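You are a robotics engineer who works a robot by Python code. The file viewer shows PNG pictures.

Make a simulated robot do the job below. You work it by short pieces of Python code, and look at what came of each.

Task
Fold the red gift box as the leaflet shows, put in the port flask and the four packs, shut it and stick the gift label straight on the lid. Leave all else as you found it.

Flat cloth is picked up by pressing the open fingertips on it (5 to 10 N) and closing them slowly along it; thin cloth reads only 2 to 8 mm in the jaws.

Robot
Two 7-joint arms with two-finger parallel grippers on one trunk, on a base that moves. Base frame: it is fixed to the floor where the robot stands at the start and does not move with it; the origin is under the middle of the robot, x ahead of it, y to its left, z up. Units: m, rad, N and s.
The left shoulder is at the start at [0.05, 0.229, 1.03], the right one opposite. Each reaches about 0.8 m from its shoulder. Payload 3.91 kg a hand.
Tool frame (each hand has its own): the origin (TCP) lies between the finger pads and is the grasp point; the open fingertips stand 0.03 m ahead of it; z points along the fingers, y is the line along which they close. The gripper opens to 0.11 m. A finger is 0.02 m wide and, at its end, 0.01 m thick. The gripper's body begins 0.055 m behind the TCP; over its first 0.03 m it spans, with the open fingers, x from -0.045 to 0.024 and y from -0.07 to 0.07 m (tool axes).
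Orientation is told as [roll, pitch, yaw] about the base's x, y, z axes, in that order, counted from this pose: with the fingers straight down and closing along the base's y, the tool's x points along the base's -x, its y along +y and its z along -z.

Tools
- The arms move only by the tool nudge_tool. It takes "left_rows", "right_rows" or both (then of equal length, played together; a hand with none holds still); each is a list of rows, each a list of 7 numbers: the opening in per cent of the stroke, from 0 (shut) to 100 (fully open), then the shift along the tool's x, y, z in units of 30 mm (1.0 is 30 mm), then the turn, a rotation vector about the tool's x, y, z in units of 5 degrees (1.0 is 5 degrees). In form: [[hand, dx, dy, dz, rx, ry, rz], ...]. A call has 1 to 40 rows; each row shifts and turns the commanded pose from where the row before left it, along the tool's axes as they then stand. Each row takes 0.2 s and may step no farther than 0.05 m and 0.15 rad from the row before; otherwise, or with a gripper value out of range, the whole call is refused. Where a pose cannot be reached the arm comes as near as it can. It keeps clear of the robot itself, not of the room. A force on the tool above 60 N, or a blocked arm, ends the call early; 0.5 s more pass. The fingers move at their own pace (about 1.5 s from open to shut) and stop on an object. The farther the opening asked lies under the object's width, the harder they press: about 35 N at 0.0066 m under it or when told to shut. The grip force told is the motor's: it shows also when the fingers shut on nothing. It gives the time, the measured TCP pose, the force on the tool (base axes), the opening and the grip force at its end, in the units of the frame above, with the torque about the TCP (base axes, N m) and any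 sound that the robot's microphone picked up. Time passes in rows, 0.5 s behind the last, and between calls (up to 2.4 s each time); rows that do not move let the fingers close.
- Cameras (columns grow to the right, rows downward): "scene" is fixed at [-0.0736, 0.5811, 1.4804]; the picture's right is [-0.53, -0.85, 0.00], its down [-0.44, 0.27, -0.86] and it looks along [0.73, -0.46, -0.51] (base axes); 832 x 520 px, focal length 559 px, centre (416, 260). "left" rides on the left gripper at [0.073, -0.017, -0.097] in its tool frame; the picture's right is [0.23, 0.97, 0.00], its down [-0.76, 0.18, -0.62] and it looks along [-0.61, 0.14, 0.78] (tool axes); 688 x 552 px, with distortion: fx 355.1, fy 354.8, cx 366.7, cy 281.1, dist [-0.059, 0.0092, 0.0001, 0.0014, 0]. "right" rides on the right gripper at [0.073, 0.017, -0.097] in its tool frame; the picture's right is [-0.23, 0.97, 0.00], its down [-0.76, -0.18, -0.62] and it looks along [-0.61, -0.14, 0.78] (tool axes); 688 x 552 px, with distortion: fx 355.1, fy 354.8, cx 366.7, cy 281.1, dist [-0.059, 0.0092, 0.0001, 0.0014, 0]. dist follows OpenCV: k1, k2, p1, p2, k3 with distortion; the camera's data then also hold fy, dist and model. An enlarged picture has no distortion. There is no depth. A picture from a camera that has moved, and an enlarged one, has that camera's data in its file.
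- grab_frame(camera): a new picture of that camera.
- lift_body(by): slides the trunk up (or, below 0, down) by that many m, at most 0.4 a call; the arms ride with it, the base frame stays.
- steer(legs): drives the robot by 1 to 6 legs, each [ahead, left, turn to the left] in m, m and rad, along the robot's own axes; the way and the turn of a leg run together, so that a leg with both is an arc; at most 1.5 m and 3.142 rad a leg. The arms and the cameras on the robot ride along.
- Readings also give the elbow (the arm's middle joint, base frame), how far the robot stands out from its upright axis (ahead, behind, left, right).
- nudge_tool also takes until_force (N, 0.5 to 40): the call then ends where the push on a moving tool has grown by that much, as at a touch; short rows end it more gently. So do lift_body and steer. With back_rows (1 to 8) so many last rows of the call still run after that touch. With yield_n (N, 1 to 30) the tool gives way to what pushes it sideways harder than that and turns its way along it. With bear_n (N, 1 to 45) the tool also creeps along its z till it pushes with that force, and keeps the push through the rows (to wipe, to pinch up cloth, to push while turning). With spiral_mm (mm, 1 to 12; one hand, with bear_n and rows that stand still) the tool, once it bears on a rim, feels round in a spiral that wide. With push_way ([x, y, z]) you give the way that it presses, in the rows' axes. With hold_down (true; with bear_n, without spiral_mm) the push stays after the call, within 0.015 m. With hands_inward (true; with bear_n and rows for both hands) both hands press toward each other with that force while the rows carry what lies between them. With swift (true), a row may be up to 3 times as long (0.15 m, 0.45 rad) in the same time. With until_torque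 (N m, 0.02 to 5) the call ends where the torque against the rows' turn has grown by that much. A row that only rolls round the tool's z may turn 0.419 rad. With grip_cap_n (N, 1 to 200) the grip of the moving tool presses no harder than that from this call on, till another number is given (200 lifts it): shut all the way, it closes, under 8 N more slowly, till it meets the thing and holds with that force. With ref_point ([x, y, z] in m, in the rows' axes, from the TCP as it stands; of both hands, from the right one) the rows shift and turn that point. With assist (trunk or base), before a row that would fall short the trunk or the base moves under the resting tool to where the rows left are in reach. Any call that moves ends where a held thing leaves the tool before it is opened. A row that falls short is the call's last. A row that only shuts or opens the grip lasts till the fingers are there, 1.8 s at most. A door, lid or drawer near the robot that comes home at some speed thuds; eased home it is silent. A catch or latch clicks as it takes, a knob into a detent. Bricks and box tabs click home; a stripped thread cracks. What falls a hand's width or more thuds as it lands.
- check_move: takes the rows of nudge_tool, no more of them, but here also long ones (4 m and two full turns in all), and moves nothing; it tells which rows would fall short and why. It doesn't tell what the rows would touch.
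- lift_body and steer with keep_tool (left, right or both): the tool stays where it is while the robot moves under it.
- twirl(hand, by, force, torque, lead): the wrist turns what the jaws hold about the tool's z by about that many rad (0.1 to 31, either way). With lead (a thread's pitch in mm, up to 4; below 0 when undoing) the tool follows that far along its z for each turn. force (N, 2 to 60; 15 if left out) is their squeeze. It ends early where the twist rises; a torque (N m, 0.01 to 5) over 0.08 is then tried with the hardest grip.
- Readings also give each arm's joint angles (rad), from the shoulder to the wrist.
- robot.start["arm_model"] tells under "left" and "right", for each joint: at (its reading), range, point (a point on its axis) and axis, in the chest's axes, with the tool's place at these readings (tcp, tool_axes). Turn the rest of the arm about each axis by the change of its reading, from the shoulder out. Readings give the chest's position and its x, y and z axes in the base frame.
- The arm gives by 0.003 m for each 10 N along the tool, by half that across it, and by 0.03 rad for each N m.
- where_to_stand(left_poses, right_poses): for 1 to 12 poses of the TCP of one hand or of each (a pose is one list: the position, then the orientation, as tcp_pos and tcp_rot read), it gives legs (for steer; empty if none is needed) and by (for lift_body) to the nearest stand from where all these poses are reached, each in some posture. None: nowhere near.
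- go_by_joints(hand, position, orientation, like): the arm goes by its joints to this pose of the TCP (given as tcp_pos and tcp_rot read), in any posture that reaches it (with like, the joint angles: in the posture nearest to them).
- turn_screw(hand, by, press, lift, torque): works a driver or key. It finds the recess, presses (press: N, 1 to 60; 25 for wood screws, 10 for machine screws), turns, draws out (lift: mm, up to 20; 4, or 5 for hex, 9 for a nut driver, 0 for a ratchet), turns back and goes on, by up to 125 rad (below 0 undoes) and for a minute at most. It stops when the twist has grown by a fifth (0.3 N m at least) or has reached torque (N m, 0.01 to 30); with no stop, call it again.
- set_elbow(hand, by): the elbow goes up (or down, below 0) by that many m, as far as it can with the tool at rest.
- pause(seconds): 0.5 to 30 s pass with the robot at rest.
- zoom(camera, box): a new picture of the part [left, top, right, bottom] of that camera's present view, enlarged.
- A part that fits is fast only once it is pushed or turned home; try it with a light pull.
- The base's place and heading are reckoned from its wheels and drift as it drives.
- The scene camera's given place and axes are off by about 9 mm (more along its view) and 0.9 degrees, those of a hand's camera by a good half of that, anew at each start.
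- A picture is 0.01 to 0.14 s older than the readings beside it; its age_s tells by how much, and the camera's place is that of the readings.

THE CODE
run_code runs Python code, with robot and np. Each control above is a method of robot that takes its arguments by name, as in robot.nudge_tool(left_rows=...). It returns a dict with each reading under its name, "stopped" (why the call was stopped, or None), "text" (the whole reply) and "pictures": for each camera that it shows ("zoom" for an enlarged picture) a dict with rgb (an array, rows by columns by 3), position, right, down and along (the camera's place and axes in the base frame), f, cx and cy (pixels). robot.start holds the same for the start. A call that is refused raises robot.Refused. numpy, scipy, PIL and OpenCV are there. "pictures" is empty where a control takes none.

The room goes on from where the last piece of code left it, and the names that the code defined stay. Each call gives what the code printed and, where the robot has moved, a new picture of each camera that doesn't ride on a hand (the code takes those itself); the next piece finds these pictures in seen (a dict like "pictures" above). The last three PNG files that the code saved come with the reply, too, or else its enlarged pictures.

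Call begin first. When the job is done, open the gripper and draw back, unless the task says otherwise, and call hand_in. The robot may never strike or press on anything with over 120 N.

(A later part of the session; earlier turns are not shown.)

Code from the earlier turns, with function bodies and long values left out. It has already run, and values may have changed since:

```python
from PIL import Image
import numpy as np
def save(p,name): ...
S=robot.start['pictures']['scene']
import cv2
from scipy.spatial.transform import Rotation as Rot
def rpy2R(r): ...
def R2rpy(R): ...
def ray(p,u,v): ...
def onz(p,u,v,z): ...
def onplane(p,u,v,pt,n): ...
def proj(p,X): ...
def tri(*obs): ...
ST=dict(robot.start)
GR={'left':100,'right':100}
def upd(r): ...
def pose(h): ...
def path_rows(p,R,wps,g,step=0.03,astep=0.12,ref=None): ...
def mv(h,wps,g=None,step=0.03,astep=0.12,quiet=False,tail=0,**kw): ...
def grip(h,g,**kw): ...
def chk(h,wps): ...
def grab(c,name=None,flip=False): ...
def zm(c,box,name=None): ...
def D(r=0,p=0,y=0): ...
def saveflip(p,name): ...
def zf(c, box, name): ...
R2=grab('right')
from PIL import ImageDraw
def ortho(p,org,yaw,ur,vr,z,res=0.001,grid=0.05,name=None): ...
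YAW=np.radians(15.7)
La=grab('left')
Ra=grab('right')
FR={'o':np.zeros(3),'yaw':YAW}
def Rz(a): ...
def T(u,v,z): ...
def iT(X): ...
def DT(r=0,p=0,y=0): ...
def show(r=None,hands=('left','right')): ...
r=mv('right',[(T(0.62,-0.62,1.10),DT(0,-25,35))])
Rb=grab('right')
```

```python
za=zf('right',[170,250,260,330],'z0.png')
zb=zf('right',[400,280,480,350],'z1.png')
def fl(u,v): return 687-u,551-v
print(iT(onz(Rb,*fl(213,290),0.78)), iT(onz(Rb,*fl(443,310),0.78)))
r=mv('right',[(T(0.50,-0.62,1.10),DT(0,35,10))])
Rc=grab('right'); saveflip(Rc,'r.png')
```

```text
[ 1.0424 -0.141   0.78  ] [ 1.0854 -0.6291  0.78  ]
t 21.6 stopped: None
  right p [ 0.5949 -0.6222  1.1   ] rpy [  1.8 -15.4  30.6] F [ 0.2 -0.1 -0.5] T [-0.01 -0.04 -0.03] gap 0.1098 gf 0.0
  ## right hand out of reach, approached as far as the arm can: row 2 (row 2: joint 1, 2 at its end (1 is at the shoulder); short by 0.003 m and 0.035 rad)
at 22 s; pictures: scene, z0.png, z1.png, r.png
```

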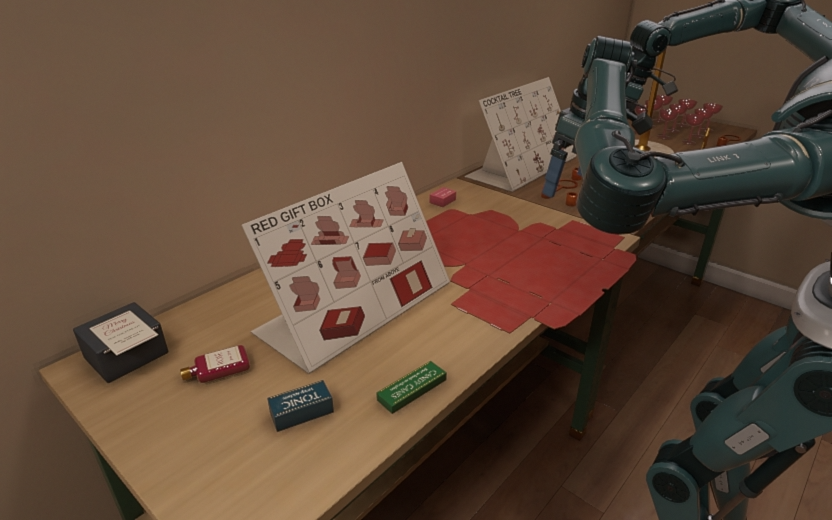

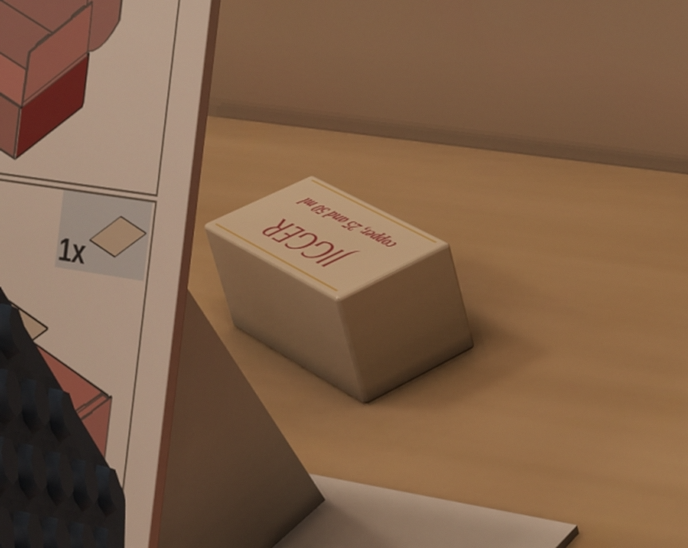

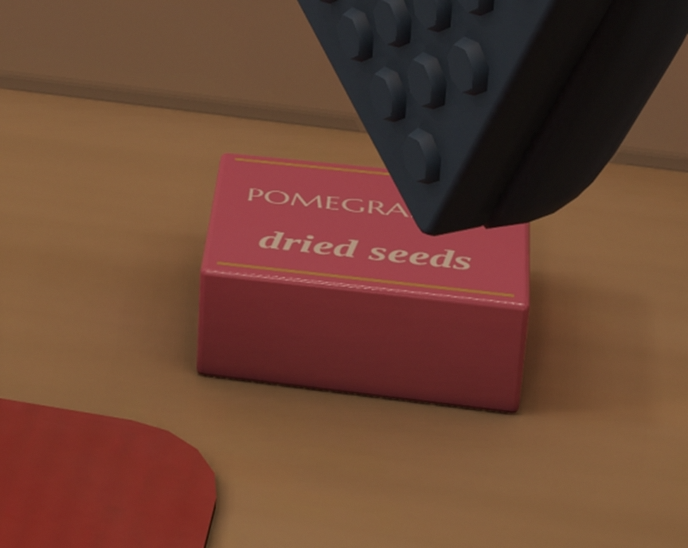

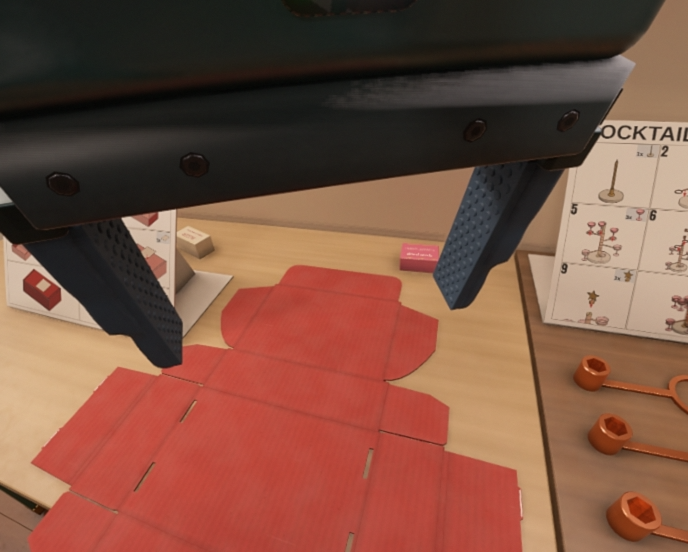

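```python
from scipy.optimize import least_squares
AM=robot.start['arm_model']
def chest():
    return np.array(ST['chest position']),np.array(ST['chest axes']).T
def rod(a,t):
    K=np.array([[0,-a[2],a[1]],[a[2],0,-a[0]],[-a[1],a[0],0]])
    return np.eye(3)+np.sin(t)*K+(1-np.cos(t))*K@K
_M={h:(np.array(AM[h]['at']),np.array(AM[h]['point']),np.array(AM[h]['axis'])/np.linalg.norm(AM[h]['axis'],axis=1)[:,None],np.array(AM[h]['tcp']),np.array(AM[h]['tool_axes']).T,np.array(AM[h]['range'])) for h in AM}
def fk(h,q,C=None,jac=False):
    at,P,A,tcp,TA,rg=_M[h]
    cp,cR=C or chest()
    R=cR.copy();t=cp.copy();pts=[];ax=[]
    for i in range(7):
        pts.append(R@P[i]+t);ax.append(R@A[i])
        Ri=rod(A[i],q[i]-at[i]); t=t+R@(P[i]-Ri@P[i]); R=R@Ri
    p=R@tcp+t;Rt=R@TA
    if jac:
        J=np.array([np.r_[np.cross(a,p-c),a] for a,c in zip(ax,pts)]).T
        return p,Rt,np.array(pts),J
    return p,Rt,np.array(pts)
QN={'left':np.array([0.9,1.0,-0.9,1.8,-1.0,1.0,-1.0])}
def ik(h,p,R,q0,C=None,it=100,pull=0.02):
    rg=_M[h][5]; q=np.array(q0,float); mid=rg.mean(1); half=(rg[:,1]-rg[:,0])/2
    for k in range(it):
        pp,RR,pts,J=fk(h,q,C,True)
        e=np.r_[p-pp,0.3*Rot.from_matrix(R@RR.T).as_rotvec()]
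        J=J.copy();J[3:]*=0.3
        Ji=J.T@np.linalg.inv(J@J.T+1e-4*np.eye(6))
        x=(q-mid)/half
        dq=Ji@e
        if k<it-15: dq=dq+(np.eye(7)-Ji@J)@(-pull*10*x**5/half)
        m=np.abs(dq).max()
        if m>0.3:dq*=0.3/m
        q=np.clip(q+dq,rg[:,0]+0.01,rg[:,1]-0.01)
    pp,RR,pts=fk(h,q,C)
    err=np.linalg.norm(p-pp)+0.3*np.linalg.norm(Rot.from_matrix(R@RR.T).as_rotvec())
    marg=np.minimum(q-rg[:,0],rg[:,1]-q).min()
    return q,err,marg,pts
for h in('left','right'):
    p,R,pts=fk(h,ST[h+'_joint angles']); print(p,ST[h+'_tcp_pos'],R2rpy(R),ST[h+'_tcp_rot'],pts[3],ST[h+'_elbow'],ST[h+'_joint angles'])
ql=np.array(ST['left_joint angles'])
pl=fk('left',ql,(np.zeros(3),np.eye(3)))
for sg in ([1,1,1,1,1,1,1],[1,1,-1,1,-1,-1,-1],[1,1,1,1,1,-1,1],[1,1,-1,1,-1,1,-1],[1,1,1,1,-1,-1,-1],[1,1,1,1,-1,1,-1]):
    pr=fk('right',ql*sg,(np.zeros(3),np.eye(3))); print(sg,pl[0],pr[0],R2rpy(pl[1]),R2rpy(pr[1]))
```

```text
[ 0.5553 -0.1228  1.1199] [0.5561, -0.1225, 1.1202] [ 0.0034 -0.1734  0.2635] [0.004, -0.173, 0.265] [0.3136 0.0613 1.2132] [0.3127, 0.0629, 1.2114] [1.426, 1.058, -1.121, 2.133, -1.614, 1.799, -2.107]
[ 0.7412 -0.4377  1.1009] [0.7411, -0.438, 1.1] [ 0.0302 -0.2697  0.8086] [0.032, -0.268, 0.808] [ 0.6199 -0.7608  1.3333] [0.6201, -0.7634, 1.3336] [-1.145, 2.562, 1.189, 1.74, 1.785, -1.136, 0.548]
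[1, 1, 1, 1, 1, 1, 1] [ 0.4026  0.2495 -0.1089] [ 0.4026 -0.2495 -0.1089] [ 0.0033 -0.1733 -0.0004] [-0.0033 -0.1733  0.0004]
[1, 1, -1, 1, -1, -1, -1] [ 0.4026  0.2495 -0.1089] [ 0.0582 -0.4569  0.2742] [ 0.0033 -0.1733 -0.0004] [ 2.3409  0.1148 -1.1388]
[1, 1, 1, 1, 1, -1, 1] [ 0.4026  0.2495 -0.1089] [ 0.2983 -0.3203  0.2391] [ 0.0033 -0.1733 -0.0004] [-2.5946  0.1325 -0.9996]
[1, 1, -1, 1, -1, 1, -1] [ 0.4026  0.2495 -0.1089] [-0.1281 -0.5513 -0.0314] [ 0.0033 -0.1733 -0.0004] [-0.1305 -0.3905 -2.07  ]
[1, 1, 1, 1, -1, -1, -1] [ 0.4026  0.2495 -0.1089] [ 0.3888 -0.2414 -0.1106] [ 0.0033 -0.1733 -0.0004] [ 0.1064 -0.0161 -1.05  ]
[1, 1, 1, 1, -1, 1, -1] [ 0.4026  0.2495 -0.1089] [ 0.312  -0.3283  0.2409] [ 0.0033 -0.1733 -0.0004] [-2.6988 -0.3263 -0.0348]
at 22 s; pictures: none, as the robot has not moved
```

```python
def gj(h,p,R,like=None):
    kw={} if like is None else {'like':[float(x) for x in like]}
    r=upd(robot.go_by_joints(hand=h,position=[float(x) for x in p],orientation=[float(x) for x in R2rpy(R)],**kw)); show(r,(h,)); print('  q',r[h+'_joint angles']); return r
p,R=T(0.50,-0.72,1.08),DT(0,0,0)
q,e,m,pts=ik('right',p,R,ql);print(q,e,m,iT(pts[3]))
gj('right',p,R,q)
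r=mv('right',[(T(0.47,-0.68,1.02),DT(0,28,0))])
Rc=grab('right'); saveflip(Rc,'r.png'); print(ST['stands out'],iT(ST['chest position']))
```

```text
[ 1.8025  0.9046 -1.7096  2.0169 -1.423   1.5495 -2.0509] 3.403396274468648e-16 0.4576352066413083 [ 0.3438 -0.977   1.2735]
t 28.4 stopped: None
  right p [ 0.4997 -0.7193  1.0791] rpy [-0.1 -0.1  0.2] F [-0.4  1.5  0.7] T [-0.01 -0.03  0.  ] gap 0.1098 gf 0.0
  q [1.773, 0.908, -1.662, 2.018, -1.431, 1.581, -2.051]
t 29.9 stopped: None
  right p [ 0.4699 -0.6787  1.0222] rpy [-0.  27.8 -0.1] F [ 0.1 -0.1  0.2] T [-0.01 -0.02 -0.01] gap 0.1098 gf 0.0
[0.52, 0.295, 0.558, 0.476] [ 0.0973 -0.5138  1.2254]
at 30 s; pictures: scene, r.png
```

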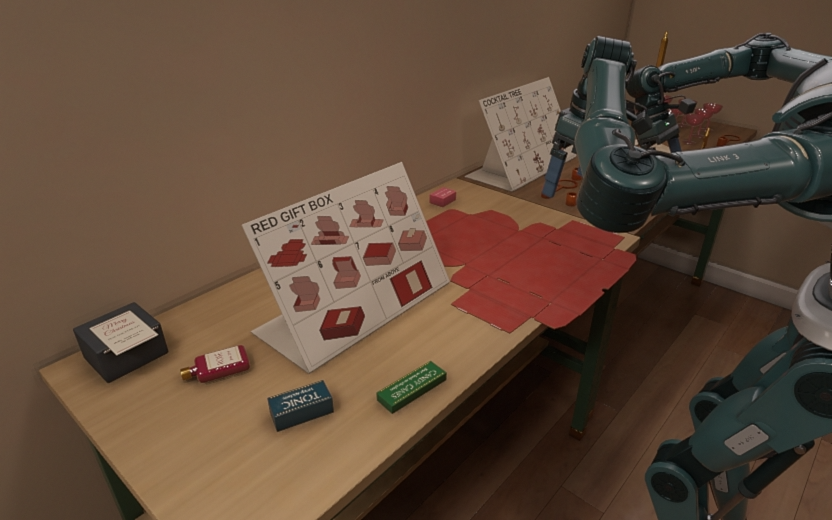

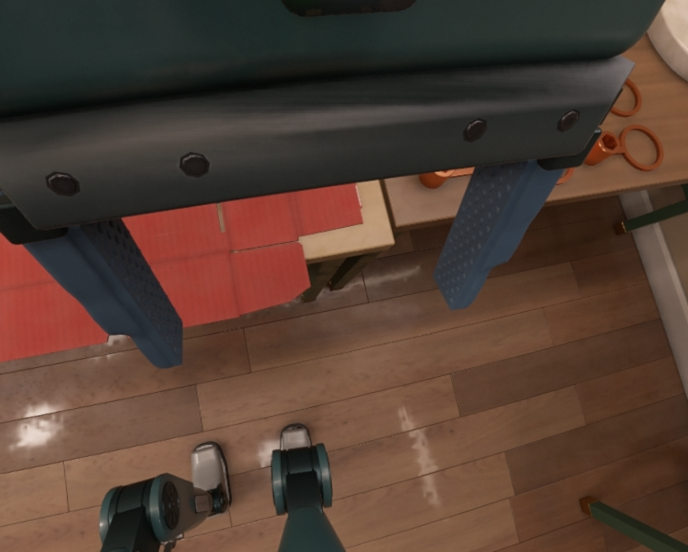

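```python
r=mv('right',[(T(0.47,-0.72,1.05),DT(0,0,0))])
r=upd(robot.steer(legs=[[0.08,0,0.008]]))
r=upd(robot.lift_body(by=-0.08)); show(); print(iT(ST['chest position']),ST['robot x, y, heading'])
r=mv('left',[(T(0.60,-0.15,0.90),DT(0,0,0))],g=0)
r=mv('left',[(T(0.60,-0.15,0.82),DT(0,0,0))],g=0)
r=mv('left',[(T(0.60,-0.15,0.76),DT(0,0,0))],step=0.003,until_force=3)
```

```text
t 31.3 stopped: None
  right p [ 0.4698 -0.7222  1.0484] rpy [0.2 0.1 0.1] F [ 0.2  0.5 -0.2] T [ 0.   -0.03  0.02] gap 0.1098 gf 0.0
t 34.1 stopped: None
  left p [ 0.5776 -0.2672  1.0404] rpy [  0.2 -10.   -0.3] F [ 1.  -0.4  0.1] T [-0.02 -0.01  0.01] gap 0.1103 gf 0.1
  right p [ 0.5491 -0.7209  0.9695] rpy [0.1 0.  0.3] F [-0.1  1.  -0.1] T [ 0.02 -0.03  0.  ] gap 0.1098 gf 0.2
[ 0.1744 -0.5144  1.1462] [0.3083, -0.4489, 0.268]
t 36.0 stopped: None
  left p [ 0.5996 -0.1483  0.8994] rpy [ 0.2  0.  -0.2] F [ 0.5 -0.1  0.7] T [0.   0.01 0.02] gap 0.0 gf 20.0
t 37.0 stopped: None
  left p [ 0.602  -0.151   0.8202] rpy [-0.1  0.2 -0.1] F [-0.8 -0.2 -0.1] T [ 0.01 -0.04  0.01] gap 0.0 gf 24.2
t 40.0 stopped: stopped in row 12 (left hand): the force on the tool changed by as much as was asked; the commanded pose now lies on the row's line, as far along as the tool got
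  left p [ 0.5993 -0.1503  0.7901] rpy [-0.3 -0.2  0.3] F [-0.3 -0.7  0.2] T [-0.01  0.   -0.01] gap 0.0 gf 24.5
  ## stopped in row 12 (left hand): the force on the tool changed by as much as was asked; the commanded pose now lies on the row's line, as far along as the tool got
at 40 s; pictures: scene
```

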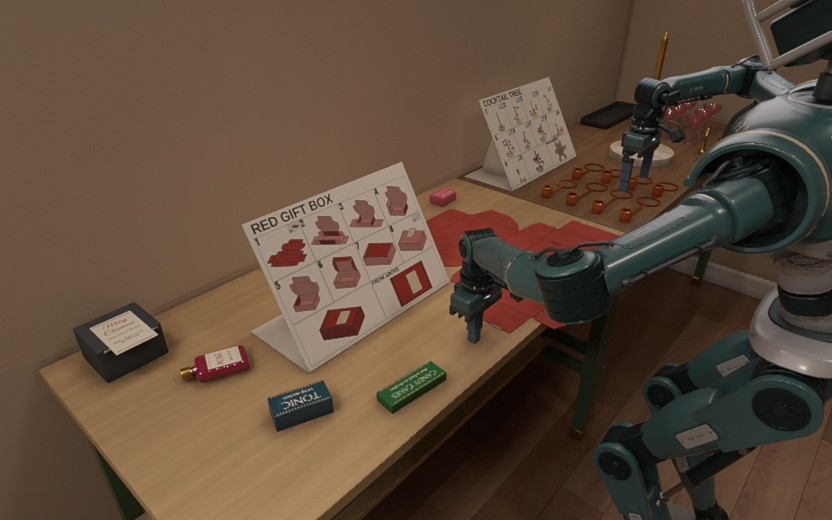

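```python
for i in range(4):
    r=upd(robot.nudge_tool(left_rows=[[0,0,0,0.001/0.03,0,0,0],[0,0,0,0,0,0,0],[0,0,0,0,0,0,0],[0,0,0,0,0,0,0]])); show(r,('left',))
print(r['text'])
r=mv('left',[(T(0.60,-0.15,0.85),DT(0,0,0))])
```

```text
t 40.8 stopped: None
  left p [ 0.5992 -0.1502  0.7901] rpy [-0.5 -0.3  0.3] F [ 1.9 -2.   2.9] T [-0.01 -0.03  0.  ] gap 0.0 gf 24.0
t 41.7 stopped: None
  left p [ 0.5992 -0.1502  0.79  ] rpy [-0.3 -0.2  0.3] F [ 1.2 -1.4  4.2] T [-0.01 -0.01 -0.01] gap 0.0 gf 24.4
t 42.6 stopped: None
  left p [ 0.5992 -0.1502  0.79  ] rpy [-0.3 -0.2  0.3] F [ 0.7 -1.1  7.1] T [ 0.04  0.04 -0.01] gap 0.0 gf 24.1
t 43.5 stopped: None
  left p [ 0.5992 -0.1502  0.79  ] rpy [-0.3 -0.1  0.3] F [-2.6 -2.1  9.8] T [ 0.03  0.07 -0.01] gap 0.0 gf 24.1
time_s: 43.5
left_tcp_pos: [0.6175, 0.0176, 0.79]
left_tcp_rot: [-0.006, -0.001, 0.28]
left_force: [-1.9, -2.7, 9.8]
left_mean force: [-1.99, -2.42, 9.42]
left_torque: [0.01, 0.08, -0.01]
left_finger_gap: 0.0
left_finger_force: 24.1
left_joint angles: [0.986, 1.155, -1.358, 1.703, -1.841, 1.278, -2.567]
left_elbow: [0.3397, 0.0826, 1.0686]
right_tcp_pos: [0.7211, -0.5448, 0.9669]
right_tcp_rot: [0.003, 0.0, 0.28]
right_force: [0.2, -1.2, -0.2]
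right_mean force: [0.14, -0.07, 0.2]
right_torque: [-0.01, 0.02, 0.0]
right_finger_gap: 0.1098
right_finger_force: 0.0
right_joint angles: [1.709, 0.967, -1.686, 2.145, -1.503, 1.527, -1.981]
right_elbow: [0.6633, -0.8409, 1.171]
left joints allow a turn about the tool's z of: [0.349, -5.585]
trunk travel left (down, up): [-0.366, 0.137]
robot x, y, heading: [0.3083, -0.4489, 0.268]
stands out: [0.47, 0.295, 0.568, 0.534]
chest position: [0.3065, -0.4494, 1.1474]
chest axes: [[0.964, 0.2657, 0.0008], [-0.2657, 0.964, 0.0007], [-0.0006, -0.0009, 1.0]]
t 44.5 stopped: None
  left p [ 0.6017 -0.1504  0.8456] rpy [ 0.  -0.3 -0.1] F [ 0.2 -0.7 -0.1] T [-0.   -0.01 -0.02] gap 0.0 gf 24.0
at 45 s; pictures: scene
```

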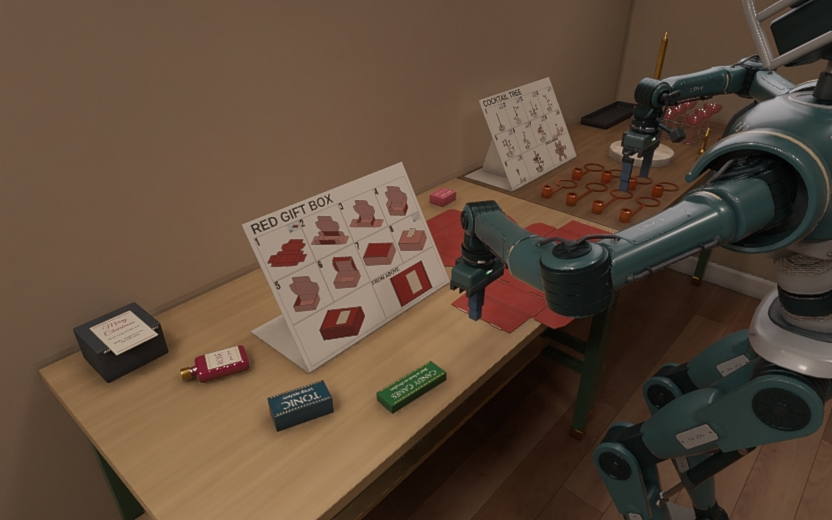

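```python
ZT=0.760
CMD={}
def mv(h,wps,g=None,step=0.03,astep=0.12,quiet=False,tail=0,keep=False,**kw):
    if g is not None: GR[h]=g
    p,R=CMD[h] if (keep and CMD.get(h) is not None) else pose(h)
    rows=path_rows(p,R,wps,GR[h],step,astep)
    GR[h]=rows[-1][0]
    rows+= [[GR[h],0,0,0,0,0,0]]*tail
    while rows:
        r=upd(robot.nudge_tool(**{h+'_rows':rows[:40]},**kw)); rows=rows[40:]
        if r['stopped'] or 'out of reach' in r['text']: break
    bad=bool(r['stopped']) or 'out of reach' in r['text']
    Rl=[w[1] for w in wps if w[1] is not None]
    CMD[h]=None if bad or 'bear_n' in kw or 'yield_n' in kw else (np.array(wps[-1][0],float),Rl[-1] if Rl else R)
    r['bad']=bad
    if not quiet or bad: show(r,(h,))
    return r
def grabp(h):
    p=grab(h); p['tcp']=pose(h); return p
VIEWS={'left':[],'right':[]}
mv('left',[(T(0.55,-0.25,0.95),DT(0,0,0))],g=100,quiet=True)
mv('right',[(T(0.50,-0.85,1.02),DT(0,0,0))],quiet=True)
for (u,v,z,o) in [(0.58,-0.40,0.98,(0,0,0)),(0.62,-0.48,0.92,(0,5,10)),(0.64,-0.52,0.98,(0,0,60)),(0.66,-0.48,0.98,(0,0,110)),(0.58,-0.42,1.0,(-10,-12,20))]:
    r=mv('left',[(T(u,v,z),DT(*o))],tail=2)
    VIEWS['left'].append(grabp('left'))
mv('left',[(T(0.50,-0.2,1.0),DT(0,0,0))],quiet=True)
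for (u,v,z,o) in [(0.58,-0.60,0.98,(0,0,0)),(0.62,-0.54,0.92,(0,5,-10)),(0.64,-0.50,0.98,(0,0,-60)),(0.66,-0.54,0.98,(0,0,-110)),(0.58,-0.60,1.0,(10,-12,-20))]:
    r=mv('right',[(T(u,v,z),DT(*o))],tail=2)
    VIEWS['right'].append(grabp('right'))
mv('right',[(T(0.50,-0.75,1.0),DT(0,0,0))],quiet=True)
for h in VIEWS:
    ims=[np.asarray(ortho(p,(0,0),YAW,(0.45,1.05),(-0.85,-0.2),ZT+0.003,res=0.0015,grid=0.1)) for p in VIEWS[h]]
    ims.append(ims[0]*0)
    Image.fromarray(np.vstack([np.hstack(ims[:3]),np.hstack(ims[3:])])).save(h+'_o.png')
```

```text
t 49.2 stopped: None
  left p [ 0.5785 -0.3958  0.9799] rpy [0.3 0.  0.1] F [-0.3 -0.1  0.9] T [ 0.01 -0.02 -0.01] gap 0.11 gf 0.1
t 50.6 stopped: None
  left p [ 0.6212 -0.4811  0.9203] rpy [-0.   5.2  9.7] F [-0.3 -0.  -0.4] T [-0.02  0.03  0.  ] gap 0.11 gf 0.1
t 52.6 stopped: None
  left p [ 0.6395 -0.5215  0.9808] rpy [ 0.   0.3 60.3] F [-0.1 -0.3 -0.4] T [-0.03  0.02  0.01] gap 0.11 gf 0.0
t 54.7 stopped: None
  left p [ 0.6595 -0.4815  0.9803] rpy [ -0.2   0.1 109.8] F [-0.6 -0.2 -0.1] T [-0.04 -0.01 -0.03] gap 0.11 gf 0.1
t 58.1 stopped: None
  left p [ 0.5809 -0.4197  1.0006] rpy [-10.  -12.   19.9] F [-0.2 -0.2 -0.5] T [-0.02 -0.03 -0.02] gap 0.11 gf 0.0
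t 62.5 stopped: None
  right p [ 0.5793 -0.6027  0.9782] rpy [-0.3  0.  -0.1] F [-0.1 -0.7 -0.3] T [ 0.   -0.02 -0.03] gap 0.1098 gf 0.0
t 63.9 stopped: None
  right p [ 0.622  -0.5395  0.9183] rpy [ 0.1  5.  -9.8] F [-0.5 -0.3 -0.2] T [ 0.01  0.02 -0.01] gap 0.1098 gf 0.1
t 66.0 stopped: None
  right p [ 0.6376 -0.4993  0.9831] rpy [ -0.1  -0.2 -59.9] F [-0.6 -0.2  0.2] T [-0.02 -0.    0.03] gap 0.1098 gf 0.1
t 68.1 stopped: None
  right p [ 0.6605 -0.5412  0.9788] rpy [   0.1    0.  -110.3] F [ 0.1  0.4 -0.8] T [-0.03 -0.   -0.04] gap 0.1098 gf 0.0
t 71.5 stopped: None
  right p [ 0.578  -0.5988  1.001 ] rpy [ 10.4 -12.  -19.9] F [0.3 0.6 0.6] T [-0.04  0.   -0.01] gap 0.1098 gf 0.0
at 73 s; pictures: scene, left_o.png, right_o.png
```

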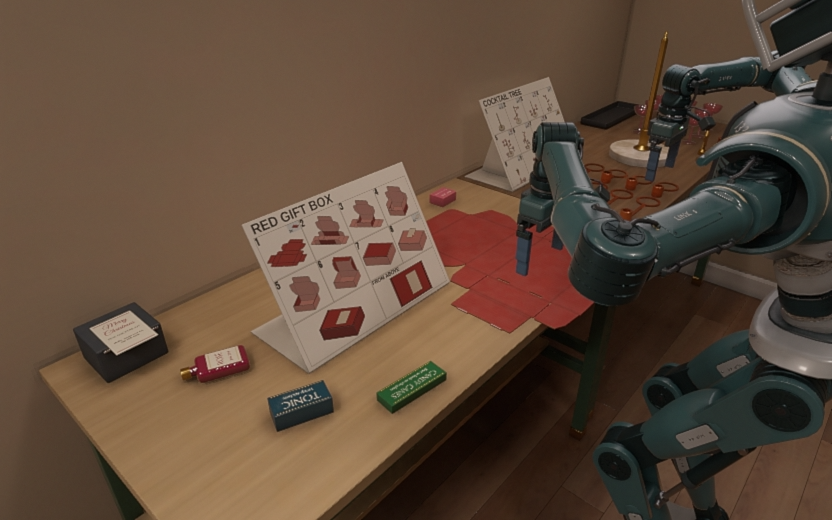

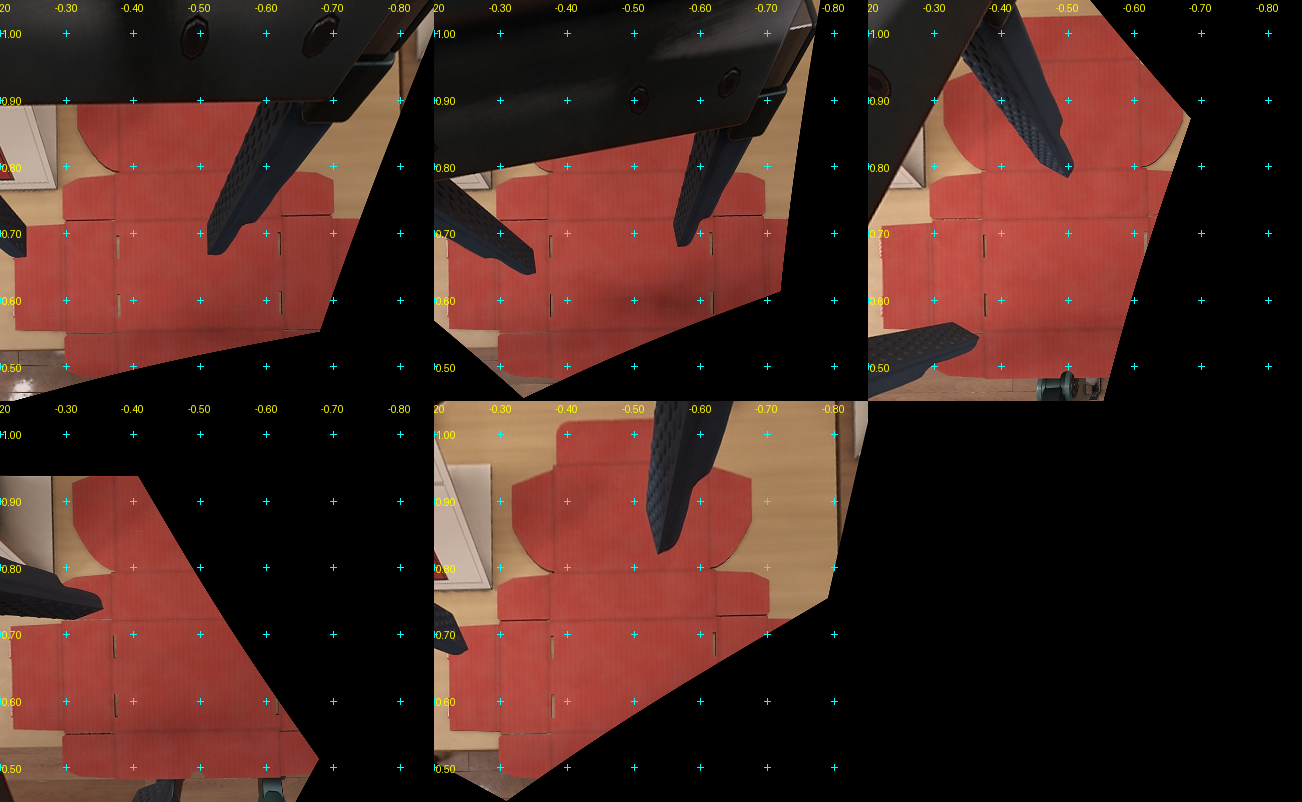

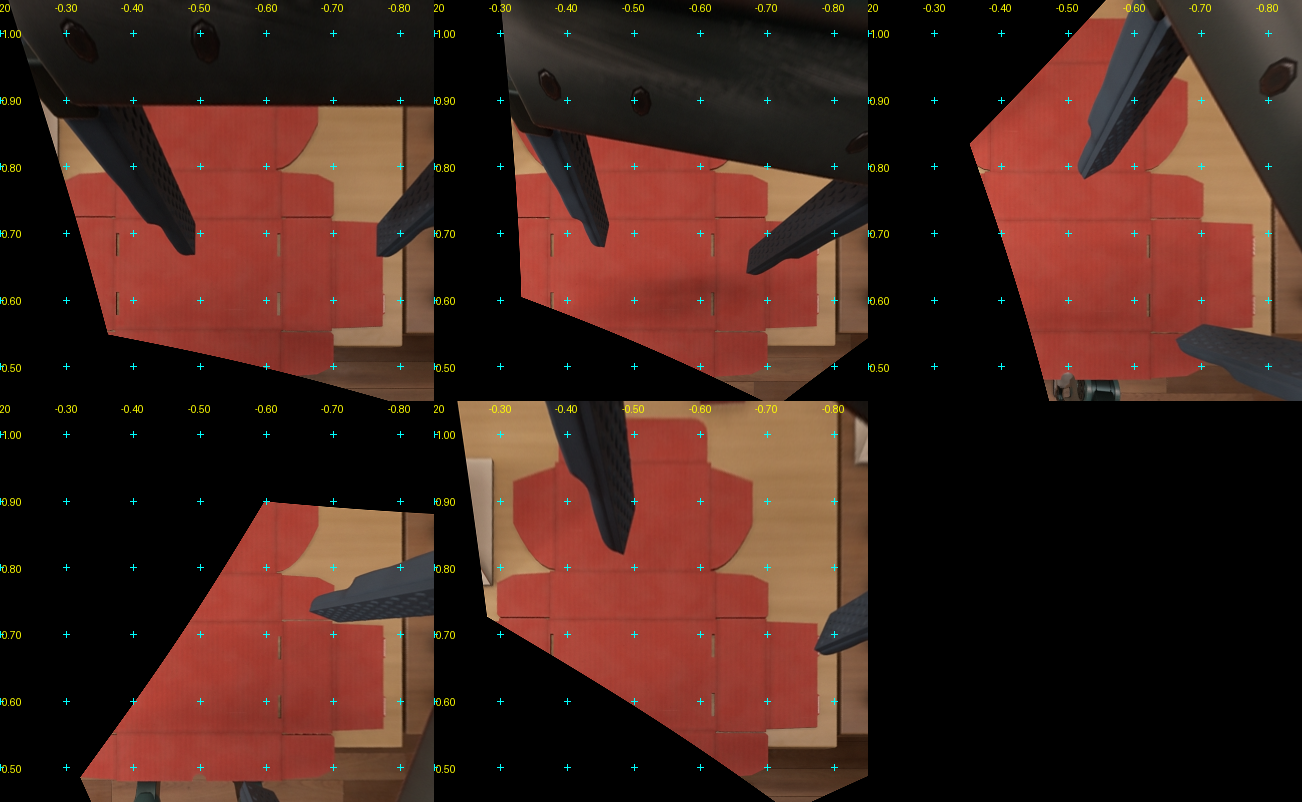

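```python
def patch(p,u,v,half,res=0.0005,z=ZT+0.002):
    n=int(half/res); o=np.arange(-n,n+1)*res
    U,V=np.meshgrid(u-o,v-o,indexing='ij')
    X=(Rz(YAW)@np.stack([U.ravel(),V.ravel(),np.full(U.size,z)])).T
    q=proj(p,X).reshape(U.shape+(2,)).astype(np.float32)
    H,W=p['rgb'].shape[:2]
    if q[...,0].min()<0 or q[...,1].min()<0 or q[...,0].max()>W-1 or q[...,1].max()>H-1: return None
    im=cv2.remap(np.asarray(p['rgb']).astype(np.uint8),q[...,0],q[...,1],cv2.INTER_CUBIC).astype(np.float32)
    if ((im[...,0]<im[...,2]*1.15)&(im[...,0]<110)).mean()>0.02: return None
    return im
def red(im): return cv2.GaussianBlur((im[...,1]+5)/(im[...,0]+5),(0,0),1.5)
FE=[(0.597,-0.377),(0.683,-0.377),(0.597,-0.62),(0.683,-0.62),(0.793,-0.372),(0.793,-0.622),(0.555,-0.297),(0.72,-0.297),(.555,-0.70),(0.72,-0.70),(0.56,-0.222),(0.712,-0.222),(0.56,-0.775),(0.715,-0.775),(0.783,-0.30),(0.783,-0.695),(0.93,-0.32),(0.93,-0.678),(0.955,-0.384),(0.955,-0.612),(1.02,-0.605),(1.02,-0.39)]
ALLV=[(h,p) for h in VIEWS for p in VIEWS[h]]
OBS=[]
for k,(u,v) in enumerate(FE):
    hw=0.022 if k<4 else 0.014
    c=[(i,patch(p,u,v,hw+0.009)) for i,(h,p) in enumerate(ALLV)]
    c=[(i,red(x)) for i,x in c if x is not None]
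    if len(c)<2: continue
    best=None
    for i0,x0 in c:
        t=x0[18:-18,18:-18]; out=[];sc=0
        for i,x in c:
            m=cv2.matchTemplate(x,t,cv2.TM_CCOEFF_NORMED); _,s,_,loc=cv2.minMaxLoc(m)
            if s>0.7 and 0<loc[0]<36 and 0<loc[1]<36:
                out.append((k,i,proj(ALLV[i][1],T(u-(loc[1]-18)*0.0005,v-(loc[0]-18)*0.0005,ZT+0.002))[0]));sc+=s
        if best is None or sc>best[0]: best=(sc,out)
    if len(best[1])>1: OBS+=best[1]
print(len(OBS))
def corr(p,x):
    q=dict(p); Rc=np.c_[p['right'],p['down'],p['along']]
    q['position']=np.array(p['position'])+Rc@x[:3]
    Rc=Rc@Rot.from_rotvec(x[3:6]).as_matrix()
    q['right'],q['down'],q['along']=Rc.T
    return q
def resid(x):
    cs={'left':x[:6],'right':x[6:12]};F=x[12:].reshape(-1,2)
    PV=[corr(p,cs[h]) for h,p in ALLV]
    e=[proj(PV[i],T(F[k][0],F[k][1],ZT+0.002))[0]-px for k,i,px in OBS]
    pr=np.r_[x[:3]/0.004,x[3:6]/0.007,x[6:9]/0.004,x[9:12]/0.007,(F-np.array(FE)).ravel()/0.05]
    return np.r_[np.ravel(e),pr]
x0=np.r_[np.zeros(12),np.ravel(FE)]
sol=least_squares(resid,x0,loss='soft_l1')
print(np.std(resid(x0)[:2*len(OBS)]),np.std(resid(sol.x)[:2*len(OBS)]),sol.x[:12])
CAL={'left':sol.x[:6],'right':sol.x[6:12]}
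```

```text
79
2.0837934295815517 0.6304506438524886 [-0.0004 -0.0026 -0.0021 -0.0089  0.0028  0.0141 -0.0015  0.     -0.0011
  0.0051  0.0073 -0.0043]
at 73 s; pictures: none, as the robot has not moved
```

```python
def grab(c,name=None):
    p=robot.grab_frame(camera=c)['pictures'][c]
    if c in CAL: p=corr(p,CAL[c])
    if name: (save if c=='scene' else saveflip)(p,name)
    return p
def zm(c,box,name=None):
    p=robot.zoom(camera=c,box=[int(b) for b in box])['pictures']['zoom']
    if c in CAL:
        # correction is rigid in the full camera's axes
        f=LAST.get(c)
    if name: save(p,name)
    return p
LAST={}
PV=[corr(p,CAL[h]) for h,p in ALLV]
ims=np.array([np.asarray(ortho(p,(0,0),YAW,(0.47,1.04),(-0.80,-0.2),ZT+0.002,res=0.0005,grid=0)) for p in PV]).astype(float)
ok=(ims[...,0]>ims[...,2]*1.3)&(ims[...,0]>60)
w=ok[...,None]; mos=(ims*w).sum(0)/np.maximum(w.sum(0),1)
im=Image.fromarray(np.clip((mos-40)*1.5,0,255).astype(np.uint8)); d=ImageDraw.Draw(im)
for u in np.arange(0.5,1.04,0.05):
    d.text((2,(1.04-u)/0.0005-5),f'{u:.2f}',fill=(255,255,255))
    for v in np.arange(-0.8,-0.2,0.05):
        x,y=(-0.2-v)/0.0005,(1.04-u)/0.0005
        d.line([x-3,y,x+3,y],fill=(0,255,255));d.line([x,y-3,x,y+3],fill=(0,255,255)); d.text((x-12,2),f'{v:.2f}',fill=(255,255,255))
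im.save('m.png')
```

```text
at 73 s; pictures: m.png
```

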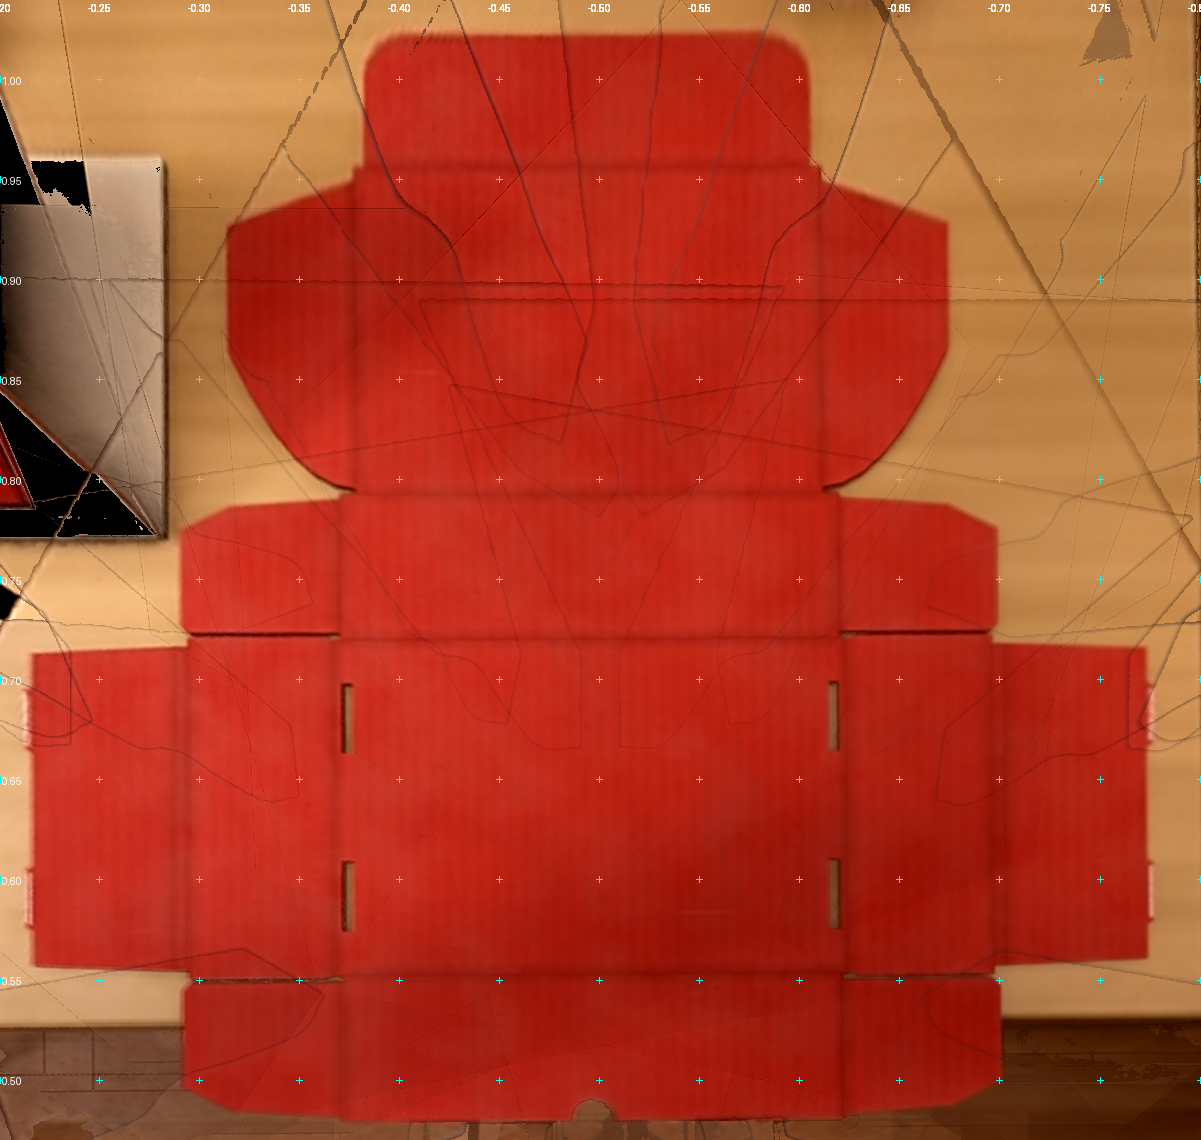

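```python
FR['o']=np.zeros(3);FR['yaw']=YAW
o=T(0.637,-0.4955,ZT); FR['o']=o; FR['yaw']=YAW+np.radians(0.35)
def H4(R=np.eye(3),t=(0,0,0)):
    M=np.eye(4);M[:3,:3]=R;M[:3,3]=t;return M
def hinge(pt,ax,deg):
    R=rod(np.array(ax,float),np.radians(deg));pt=np.array(pt,float);return H4(R,pt-R@pt)
def mir(P,s): return [(a,b*s) for a,b in P]
AF=0.084;HW=0.073;zt=0.0015
def panels(A):
    g=lambda k:A.get(k,0)
    B=H4(Rz(np.radians(g('yaw'))),(g('a'),g('b'),g('z')))@H4(Rot.from_euler('xy',[g('roll'),g('pitch')],degrees=True).as_matrix())
    out={}
    out['floor']=(B,[(-AF,-.129),(-AF,.129),(AF,.129),(AF,-.129)])
    Fm=B@hinge((-AF,0,zt),(0,1,0),g('F'));Bm=B@hinge((AF,0,zt),(0,-1,0),g('B'))
    out['F']=(Fm,[(-AF,-.125),(-AF,.125),(-AF-HW,.125),(-AF-HW,-.125)])
    out['B']=(Bm,[(AF,-.125),(AF,.125),(AF+HW,.125),(AF+HW,-.125)])
    Lm=Bm@hinge((0.157,0,zt),(0,-1,0),g('L'))
    out['L']=(Lm,[(.157,-.117),(.157,.117),(.32,.117),(.32,-.117)])
    out['T']=(Lm@hinge((0.32,0,zt),(0,-1,0),g('T')),[(.32,-.111),(.32,.111),(.37,.111),(.382,.106),(.386,.095),(.386,-.095),(.382,-.106),(.37,-.111)])
    for s,n in((1,'l'),(-1,'r')):
        E=[(.0875,.125),(.0875,.2),(.091,.204),(.139,.204),(.150,.18),(.154,.125)]
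        out['EB'+n]=(Bm@hinge((0,.125*s,zt),(s,0,0),g('EB'+n)),mir(E,s))
        out['EF'+n]=(Fm@hinge((0,.125*s,zt),(s,0,0),g('EF'+n)),mir([(-a,b) for a,b in E],s))
        Sm=B@hinge((0,.129*s,zt),(s,0,0),g('S'+n));out['S'+n]=(Sm,mir([(-.085,.129),(-.085,.2005),(.085,.2005),(.085,.129)],s))
        Rm=Sm@hinge((0,.2005*s,zt),(s,0,0),g('R'+n));out['R'+n]=(Rm,mir([(-.081,.2005),(-.081,.2075),(.081,.2075),(.081,.2005)],s))
        Im=Rm@hinge((0,.2075*s,zt),(s,0,0),g('I'+n));out['I'+n]=(Im,mir([(-.081,.2075),(-.078,.2785),(-.059,.2785),(-.059,.282),(-.03,.282),(-.03,.2785),(.03,.2785),(.03,.282),(.059,.282),(.059,.2785),(.078,.2785),(.081,.2075)],s))
        out['D'+n]=(Lm@hinge((0,.117*s,zt),(s,0,0),g('D'+n)),mir([(.159,.117),(.161,.128),(.167,.138),(.19,.158),(.228,.18),(.291,.18),(.313,.117)],s))
        for sa in(1,-1): out[f'slot{n}{sa}']=(B,mir([(.027*sa,.119),(.062*sa,.119),(.062*sa,.1245),(.027*sa,.1245)],s))
    return out
def pts3(M,P): return np.array([(M@np.array([a,b,zt,1]))[:3] for a,b in P])
def TW(P): return np.array([T(*x) for x in np.atleast_2d(P)])
def overlay(p,A,name=None,flip=False,sc=1,only=None,marks=()):
    im=Image.fromarray(np.asarray(p['rgb']).astype(np.uint8))
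    if sc!=1: im=im.resize((int(im.width*sc),int(im.height*sc)),Image.BICUBIC)
    d=ImageDraw.Draw(im)
    for k,(M,P) in panels(A).items():
        if only and k not in only: continue
        X=pts3(M,P+P[:1])
        X=TW(np.vstack([np.linspace(X[i],X[i+1],6) for i in range(len(X)-1)]))
        dep=(X-p['position'])@p['along']
        if dep.min()<0.02: continue
        q=(proj(p,X)+0.5)*sc-0.5
        d.line([tuple(x) for x in q],fill=(0,255,255),width=1)
    for m in marks:
        x,y=(proj(p,T(*m))[0]+0.5)*sc-0.5; d.ellipse([x-3,y-3,x+3,y+3],outline=(255,255,0))
    if flip: im=im.rotate(180)
    if name: im.save(name)
    return im
mv('left',[(T(-0.22,0.35,0.22),DT(0,0,0))],quiet=True)
ZS=robot.zoom(camera='scene',box=[415,180,655,340])['pictures']['zoom']
overlay(ZS,{},'o.png'); overlay(PV[4],{},'o2.png',flip=True);
```

```text
at 74 s; pictures: scene, o.png, o2.png
```

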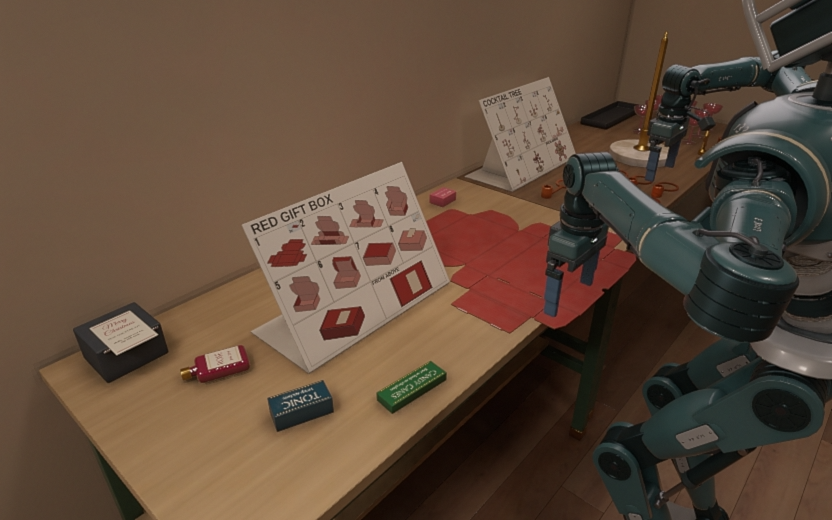

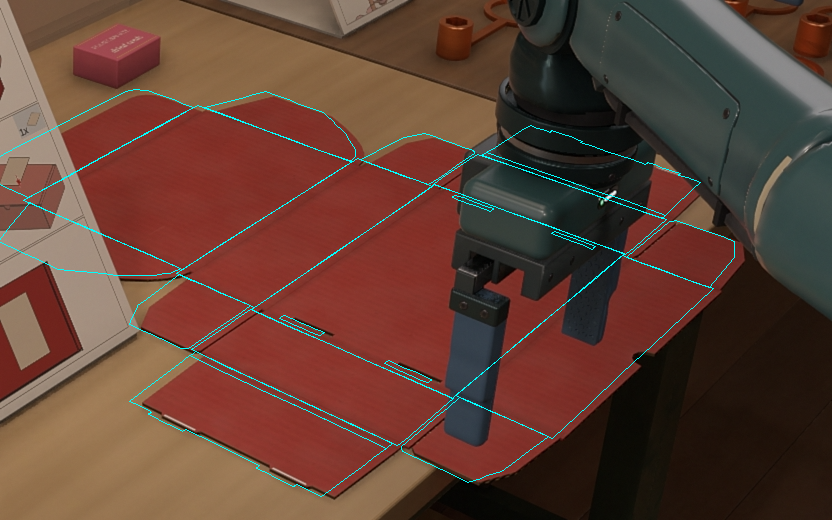

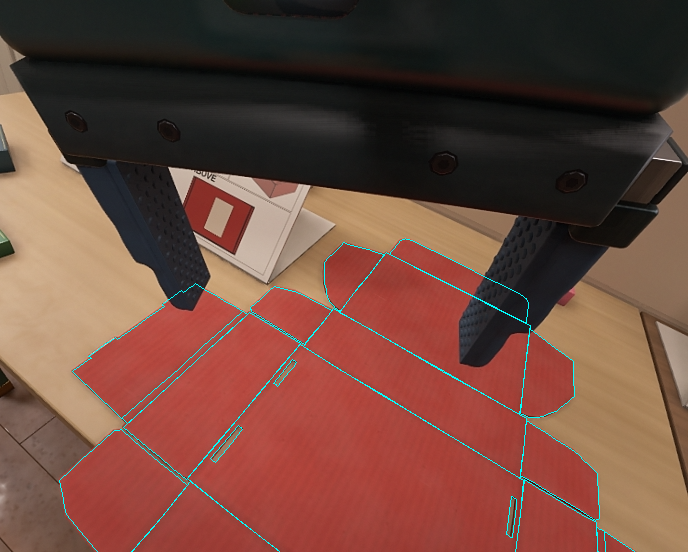

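```python
print({k:v for k,v in ZS.items() if k!='rgb'})
PP=[((143,404),(.078,.2785)),((335,494),(-.078,.2785)),((539,131),(.078,-.2785)),((708,186),(-.078,-.2785)),((313,326),(.0445,.1218)),((419,372),(-.0445,.1218)),((482,206),(.0445,-.1218)),((582,242),(-.0445,-.1218)),((274,97),(.291,-.18)),((206,111),(.32,-.117)),((141,328),(.139,.204)),((744,244),(-.139,-.204))]
def rs(x):
    p=corr(ZS,x)
    return np.r_[np.ravel([proj(p,T(a,b,0.002))[0]-px for px,(a,b) in PP]),x[:3]/0.012,x[3:]/0.015]
s=least_squares(rs,np.zeros(6));print(s.x,np.round(s.fun,1));CAL['scene']=s.x
def zm(c,box,name=None):
    p=corr(robot.zoom(camera=c,box=[int(b) for b in box])['pictures']['zoom'],CAL[c])
    if name: save(p,name)
    return p
def tip(a,b,z,R): return (T(a,b,z)-0.03*R[:,2],R)
def tippos(h):
    p,R=pose(h); return iT(p+0.03*R[:,2])
R=DT(0,0,0)
mv('left',[tip(0.03,0.06,0.12,R)],g=0)
mv('left',[tip(0.03,0.06,0.02,R)])
r=mv('left',[tip(0.03,0.06,-0.01,R)],step=0.002,until_force=3); print(tippos('left'))
```

```text
{'position': array([-0.0736,  0.5811,  1.4804]), 'right': array([-0.5329, -0.8462,  0.    ]), 'down': array([-0.4355,  0.2743, -0.8574]), 'along': array([ 0.7255, -0.4569, -0.5147]), 'f': 1816.4, 'cx': 29.2, 'cy': 260.0, 'age_s': 0.102}
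[-0.0074  0.0111 -0.0054  0.0103 -0.001   0.0031] [-0.5 -1.7  0.1  1.7 -0.9 -0.7  0.5 -0.6  0.   1.2  0.4  0.4  0.   0.6
  0.8  0.5 -0.1  0.8  0.9  0.3 -0.1 -1.4 -1.1 -1.  -0.6  0.9 -0.5  0.7
 -0.1  0.2]
t 77.5 stopped: None
  left p [0.0285 0.0605 0.1493] rpy [ 0.3  0.3 -0.1] F [-0.8 -0.2  0.1] T [-0.02  0.01  0.  ] gap 0.0 gf 25.1
t 78.7 stopped: None
  left p [0.031  0.0579 0.0504] rpy [-0.3  0.3 -0. ] F [ 0.3 -0.1  0.3] T [-0.02  0.01 -0.01] gap 0.0 gf 25.0
t 81.5 stopped: stopped in row 12 (left hand): the force on the tool changed by as much as was asked; the commanded pose now lies on the row's line, as far along as the tool got
  left p [0.0298 0.0613 0.0331] rpy [-0.2 -0.1 -0.1] F [0.2 0.2 0.8] T [-0.01  0.01  0.01] gap 0.0 gf 25.2
  ## stopped in row 12 (left hand): the force on the tool changed by as much as was asked; the commanded pose now lies on the row's line, as far along as the tool got
[0.0298 0.0612 0.0031]
at 82 s; pictures: scene
```

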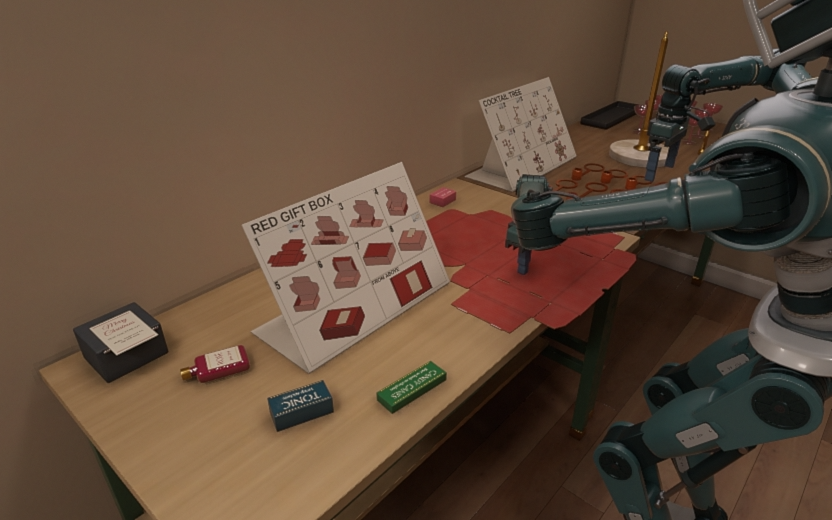

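```python
def still(h,n=3,**kw):
    r=upd(robot.nudge_tool(**{h+'_rows':[[GR[h],0,0,0,0,0,0]]*n},**kw)); return r
def mf(h,n=6):
    r=upd(robot.pause(seconds=0.2*n)); return np.round(Rz(FR['yaw']).T@np.array(r[h+'_mean force']),2)
r=still('left',5,bear_n=12,hold_down=True); show(r)
R=DT(0,-75,0)
def feas(h,wps,q=None):
    q=np.array(ST[h+'_joint angles']) if q is None else q
    for w in wps:
        q,e,m,pts=ik(h,w[0],w[1],q); print('  err %.4f marg %.2f'%(e,m),np.round(q,2),'elbow',np.round(iT(pts[3]),2),'wrist',np.round(iT(pts[5]),2))
    return q
W=[tip(-0.19,-0.14,0.10,DT(0,-45,0)),tip(-0.19,-0.10,-0.025,R),tip(-0.139,-0.10,-0.025,R)]
feas('right',W); chk('right',W);
```

```text
t 82.8 stopped: None
  left p [0.0299 0.0613 0.033 ] rpy [-0.2  0.1 -0.1] F [-4.   1.5 12.2] T [0.04 0.09 0.02] gap 0.0 gf 25.5
  right p [-0.1362 -0.2546  0.2384] rpy [-0.2  0.1 -0.8] F [-0.3 -0.6 -0.2] T [-0.    0.03 -0.04] gap 0.1098 gf 0.1
  err 0.1017 marg 0.01 [ 1.73 -0.02 -2.51  2.5  -2.62  1.8  -0.27] elbow [-0.11 -0.23  0.42] wrist [-0.31 -0.12  0.23]
  err 0.2299 marg 0.01 [ 1.05 -0.31 -2.56  1.96 -2.85  2.   -0.21] elbow [-0.17 -0.14  0.23] wrist [-0.41 -0.02  0.09]
  err 0.1589 marg 0.01 [ 1.16 -0.24 -2.56  1.92 -2.85  2.   -0.26] elbow [-0.15 -0.17  0.26] wrist [-0.35 -0.03  0.08]
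right hand would fall short: row 1, 2, 3 (row 1: joint 4 at its end (1 is at the shoulder); short by 0.136 m and 0.593 rad; no clear posture reaches the last pose from here; it does with the base -0.071 m ahead and 0.071 to the left; it does with the tool turned by [-0.14, 0.506, 0.0] rad about the base axes; with assist the robot looks for a place from which the rows are in reach)
at 83 s; pictures: scene
```

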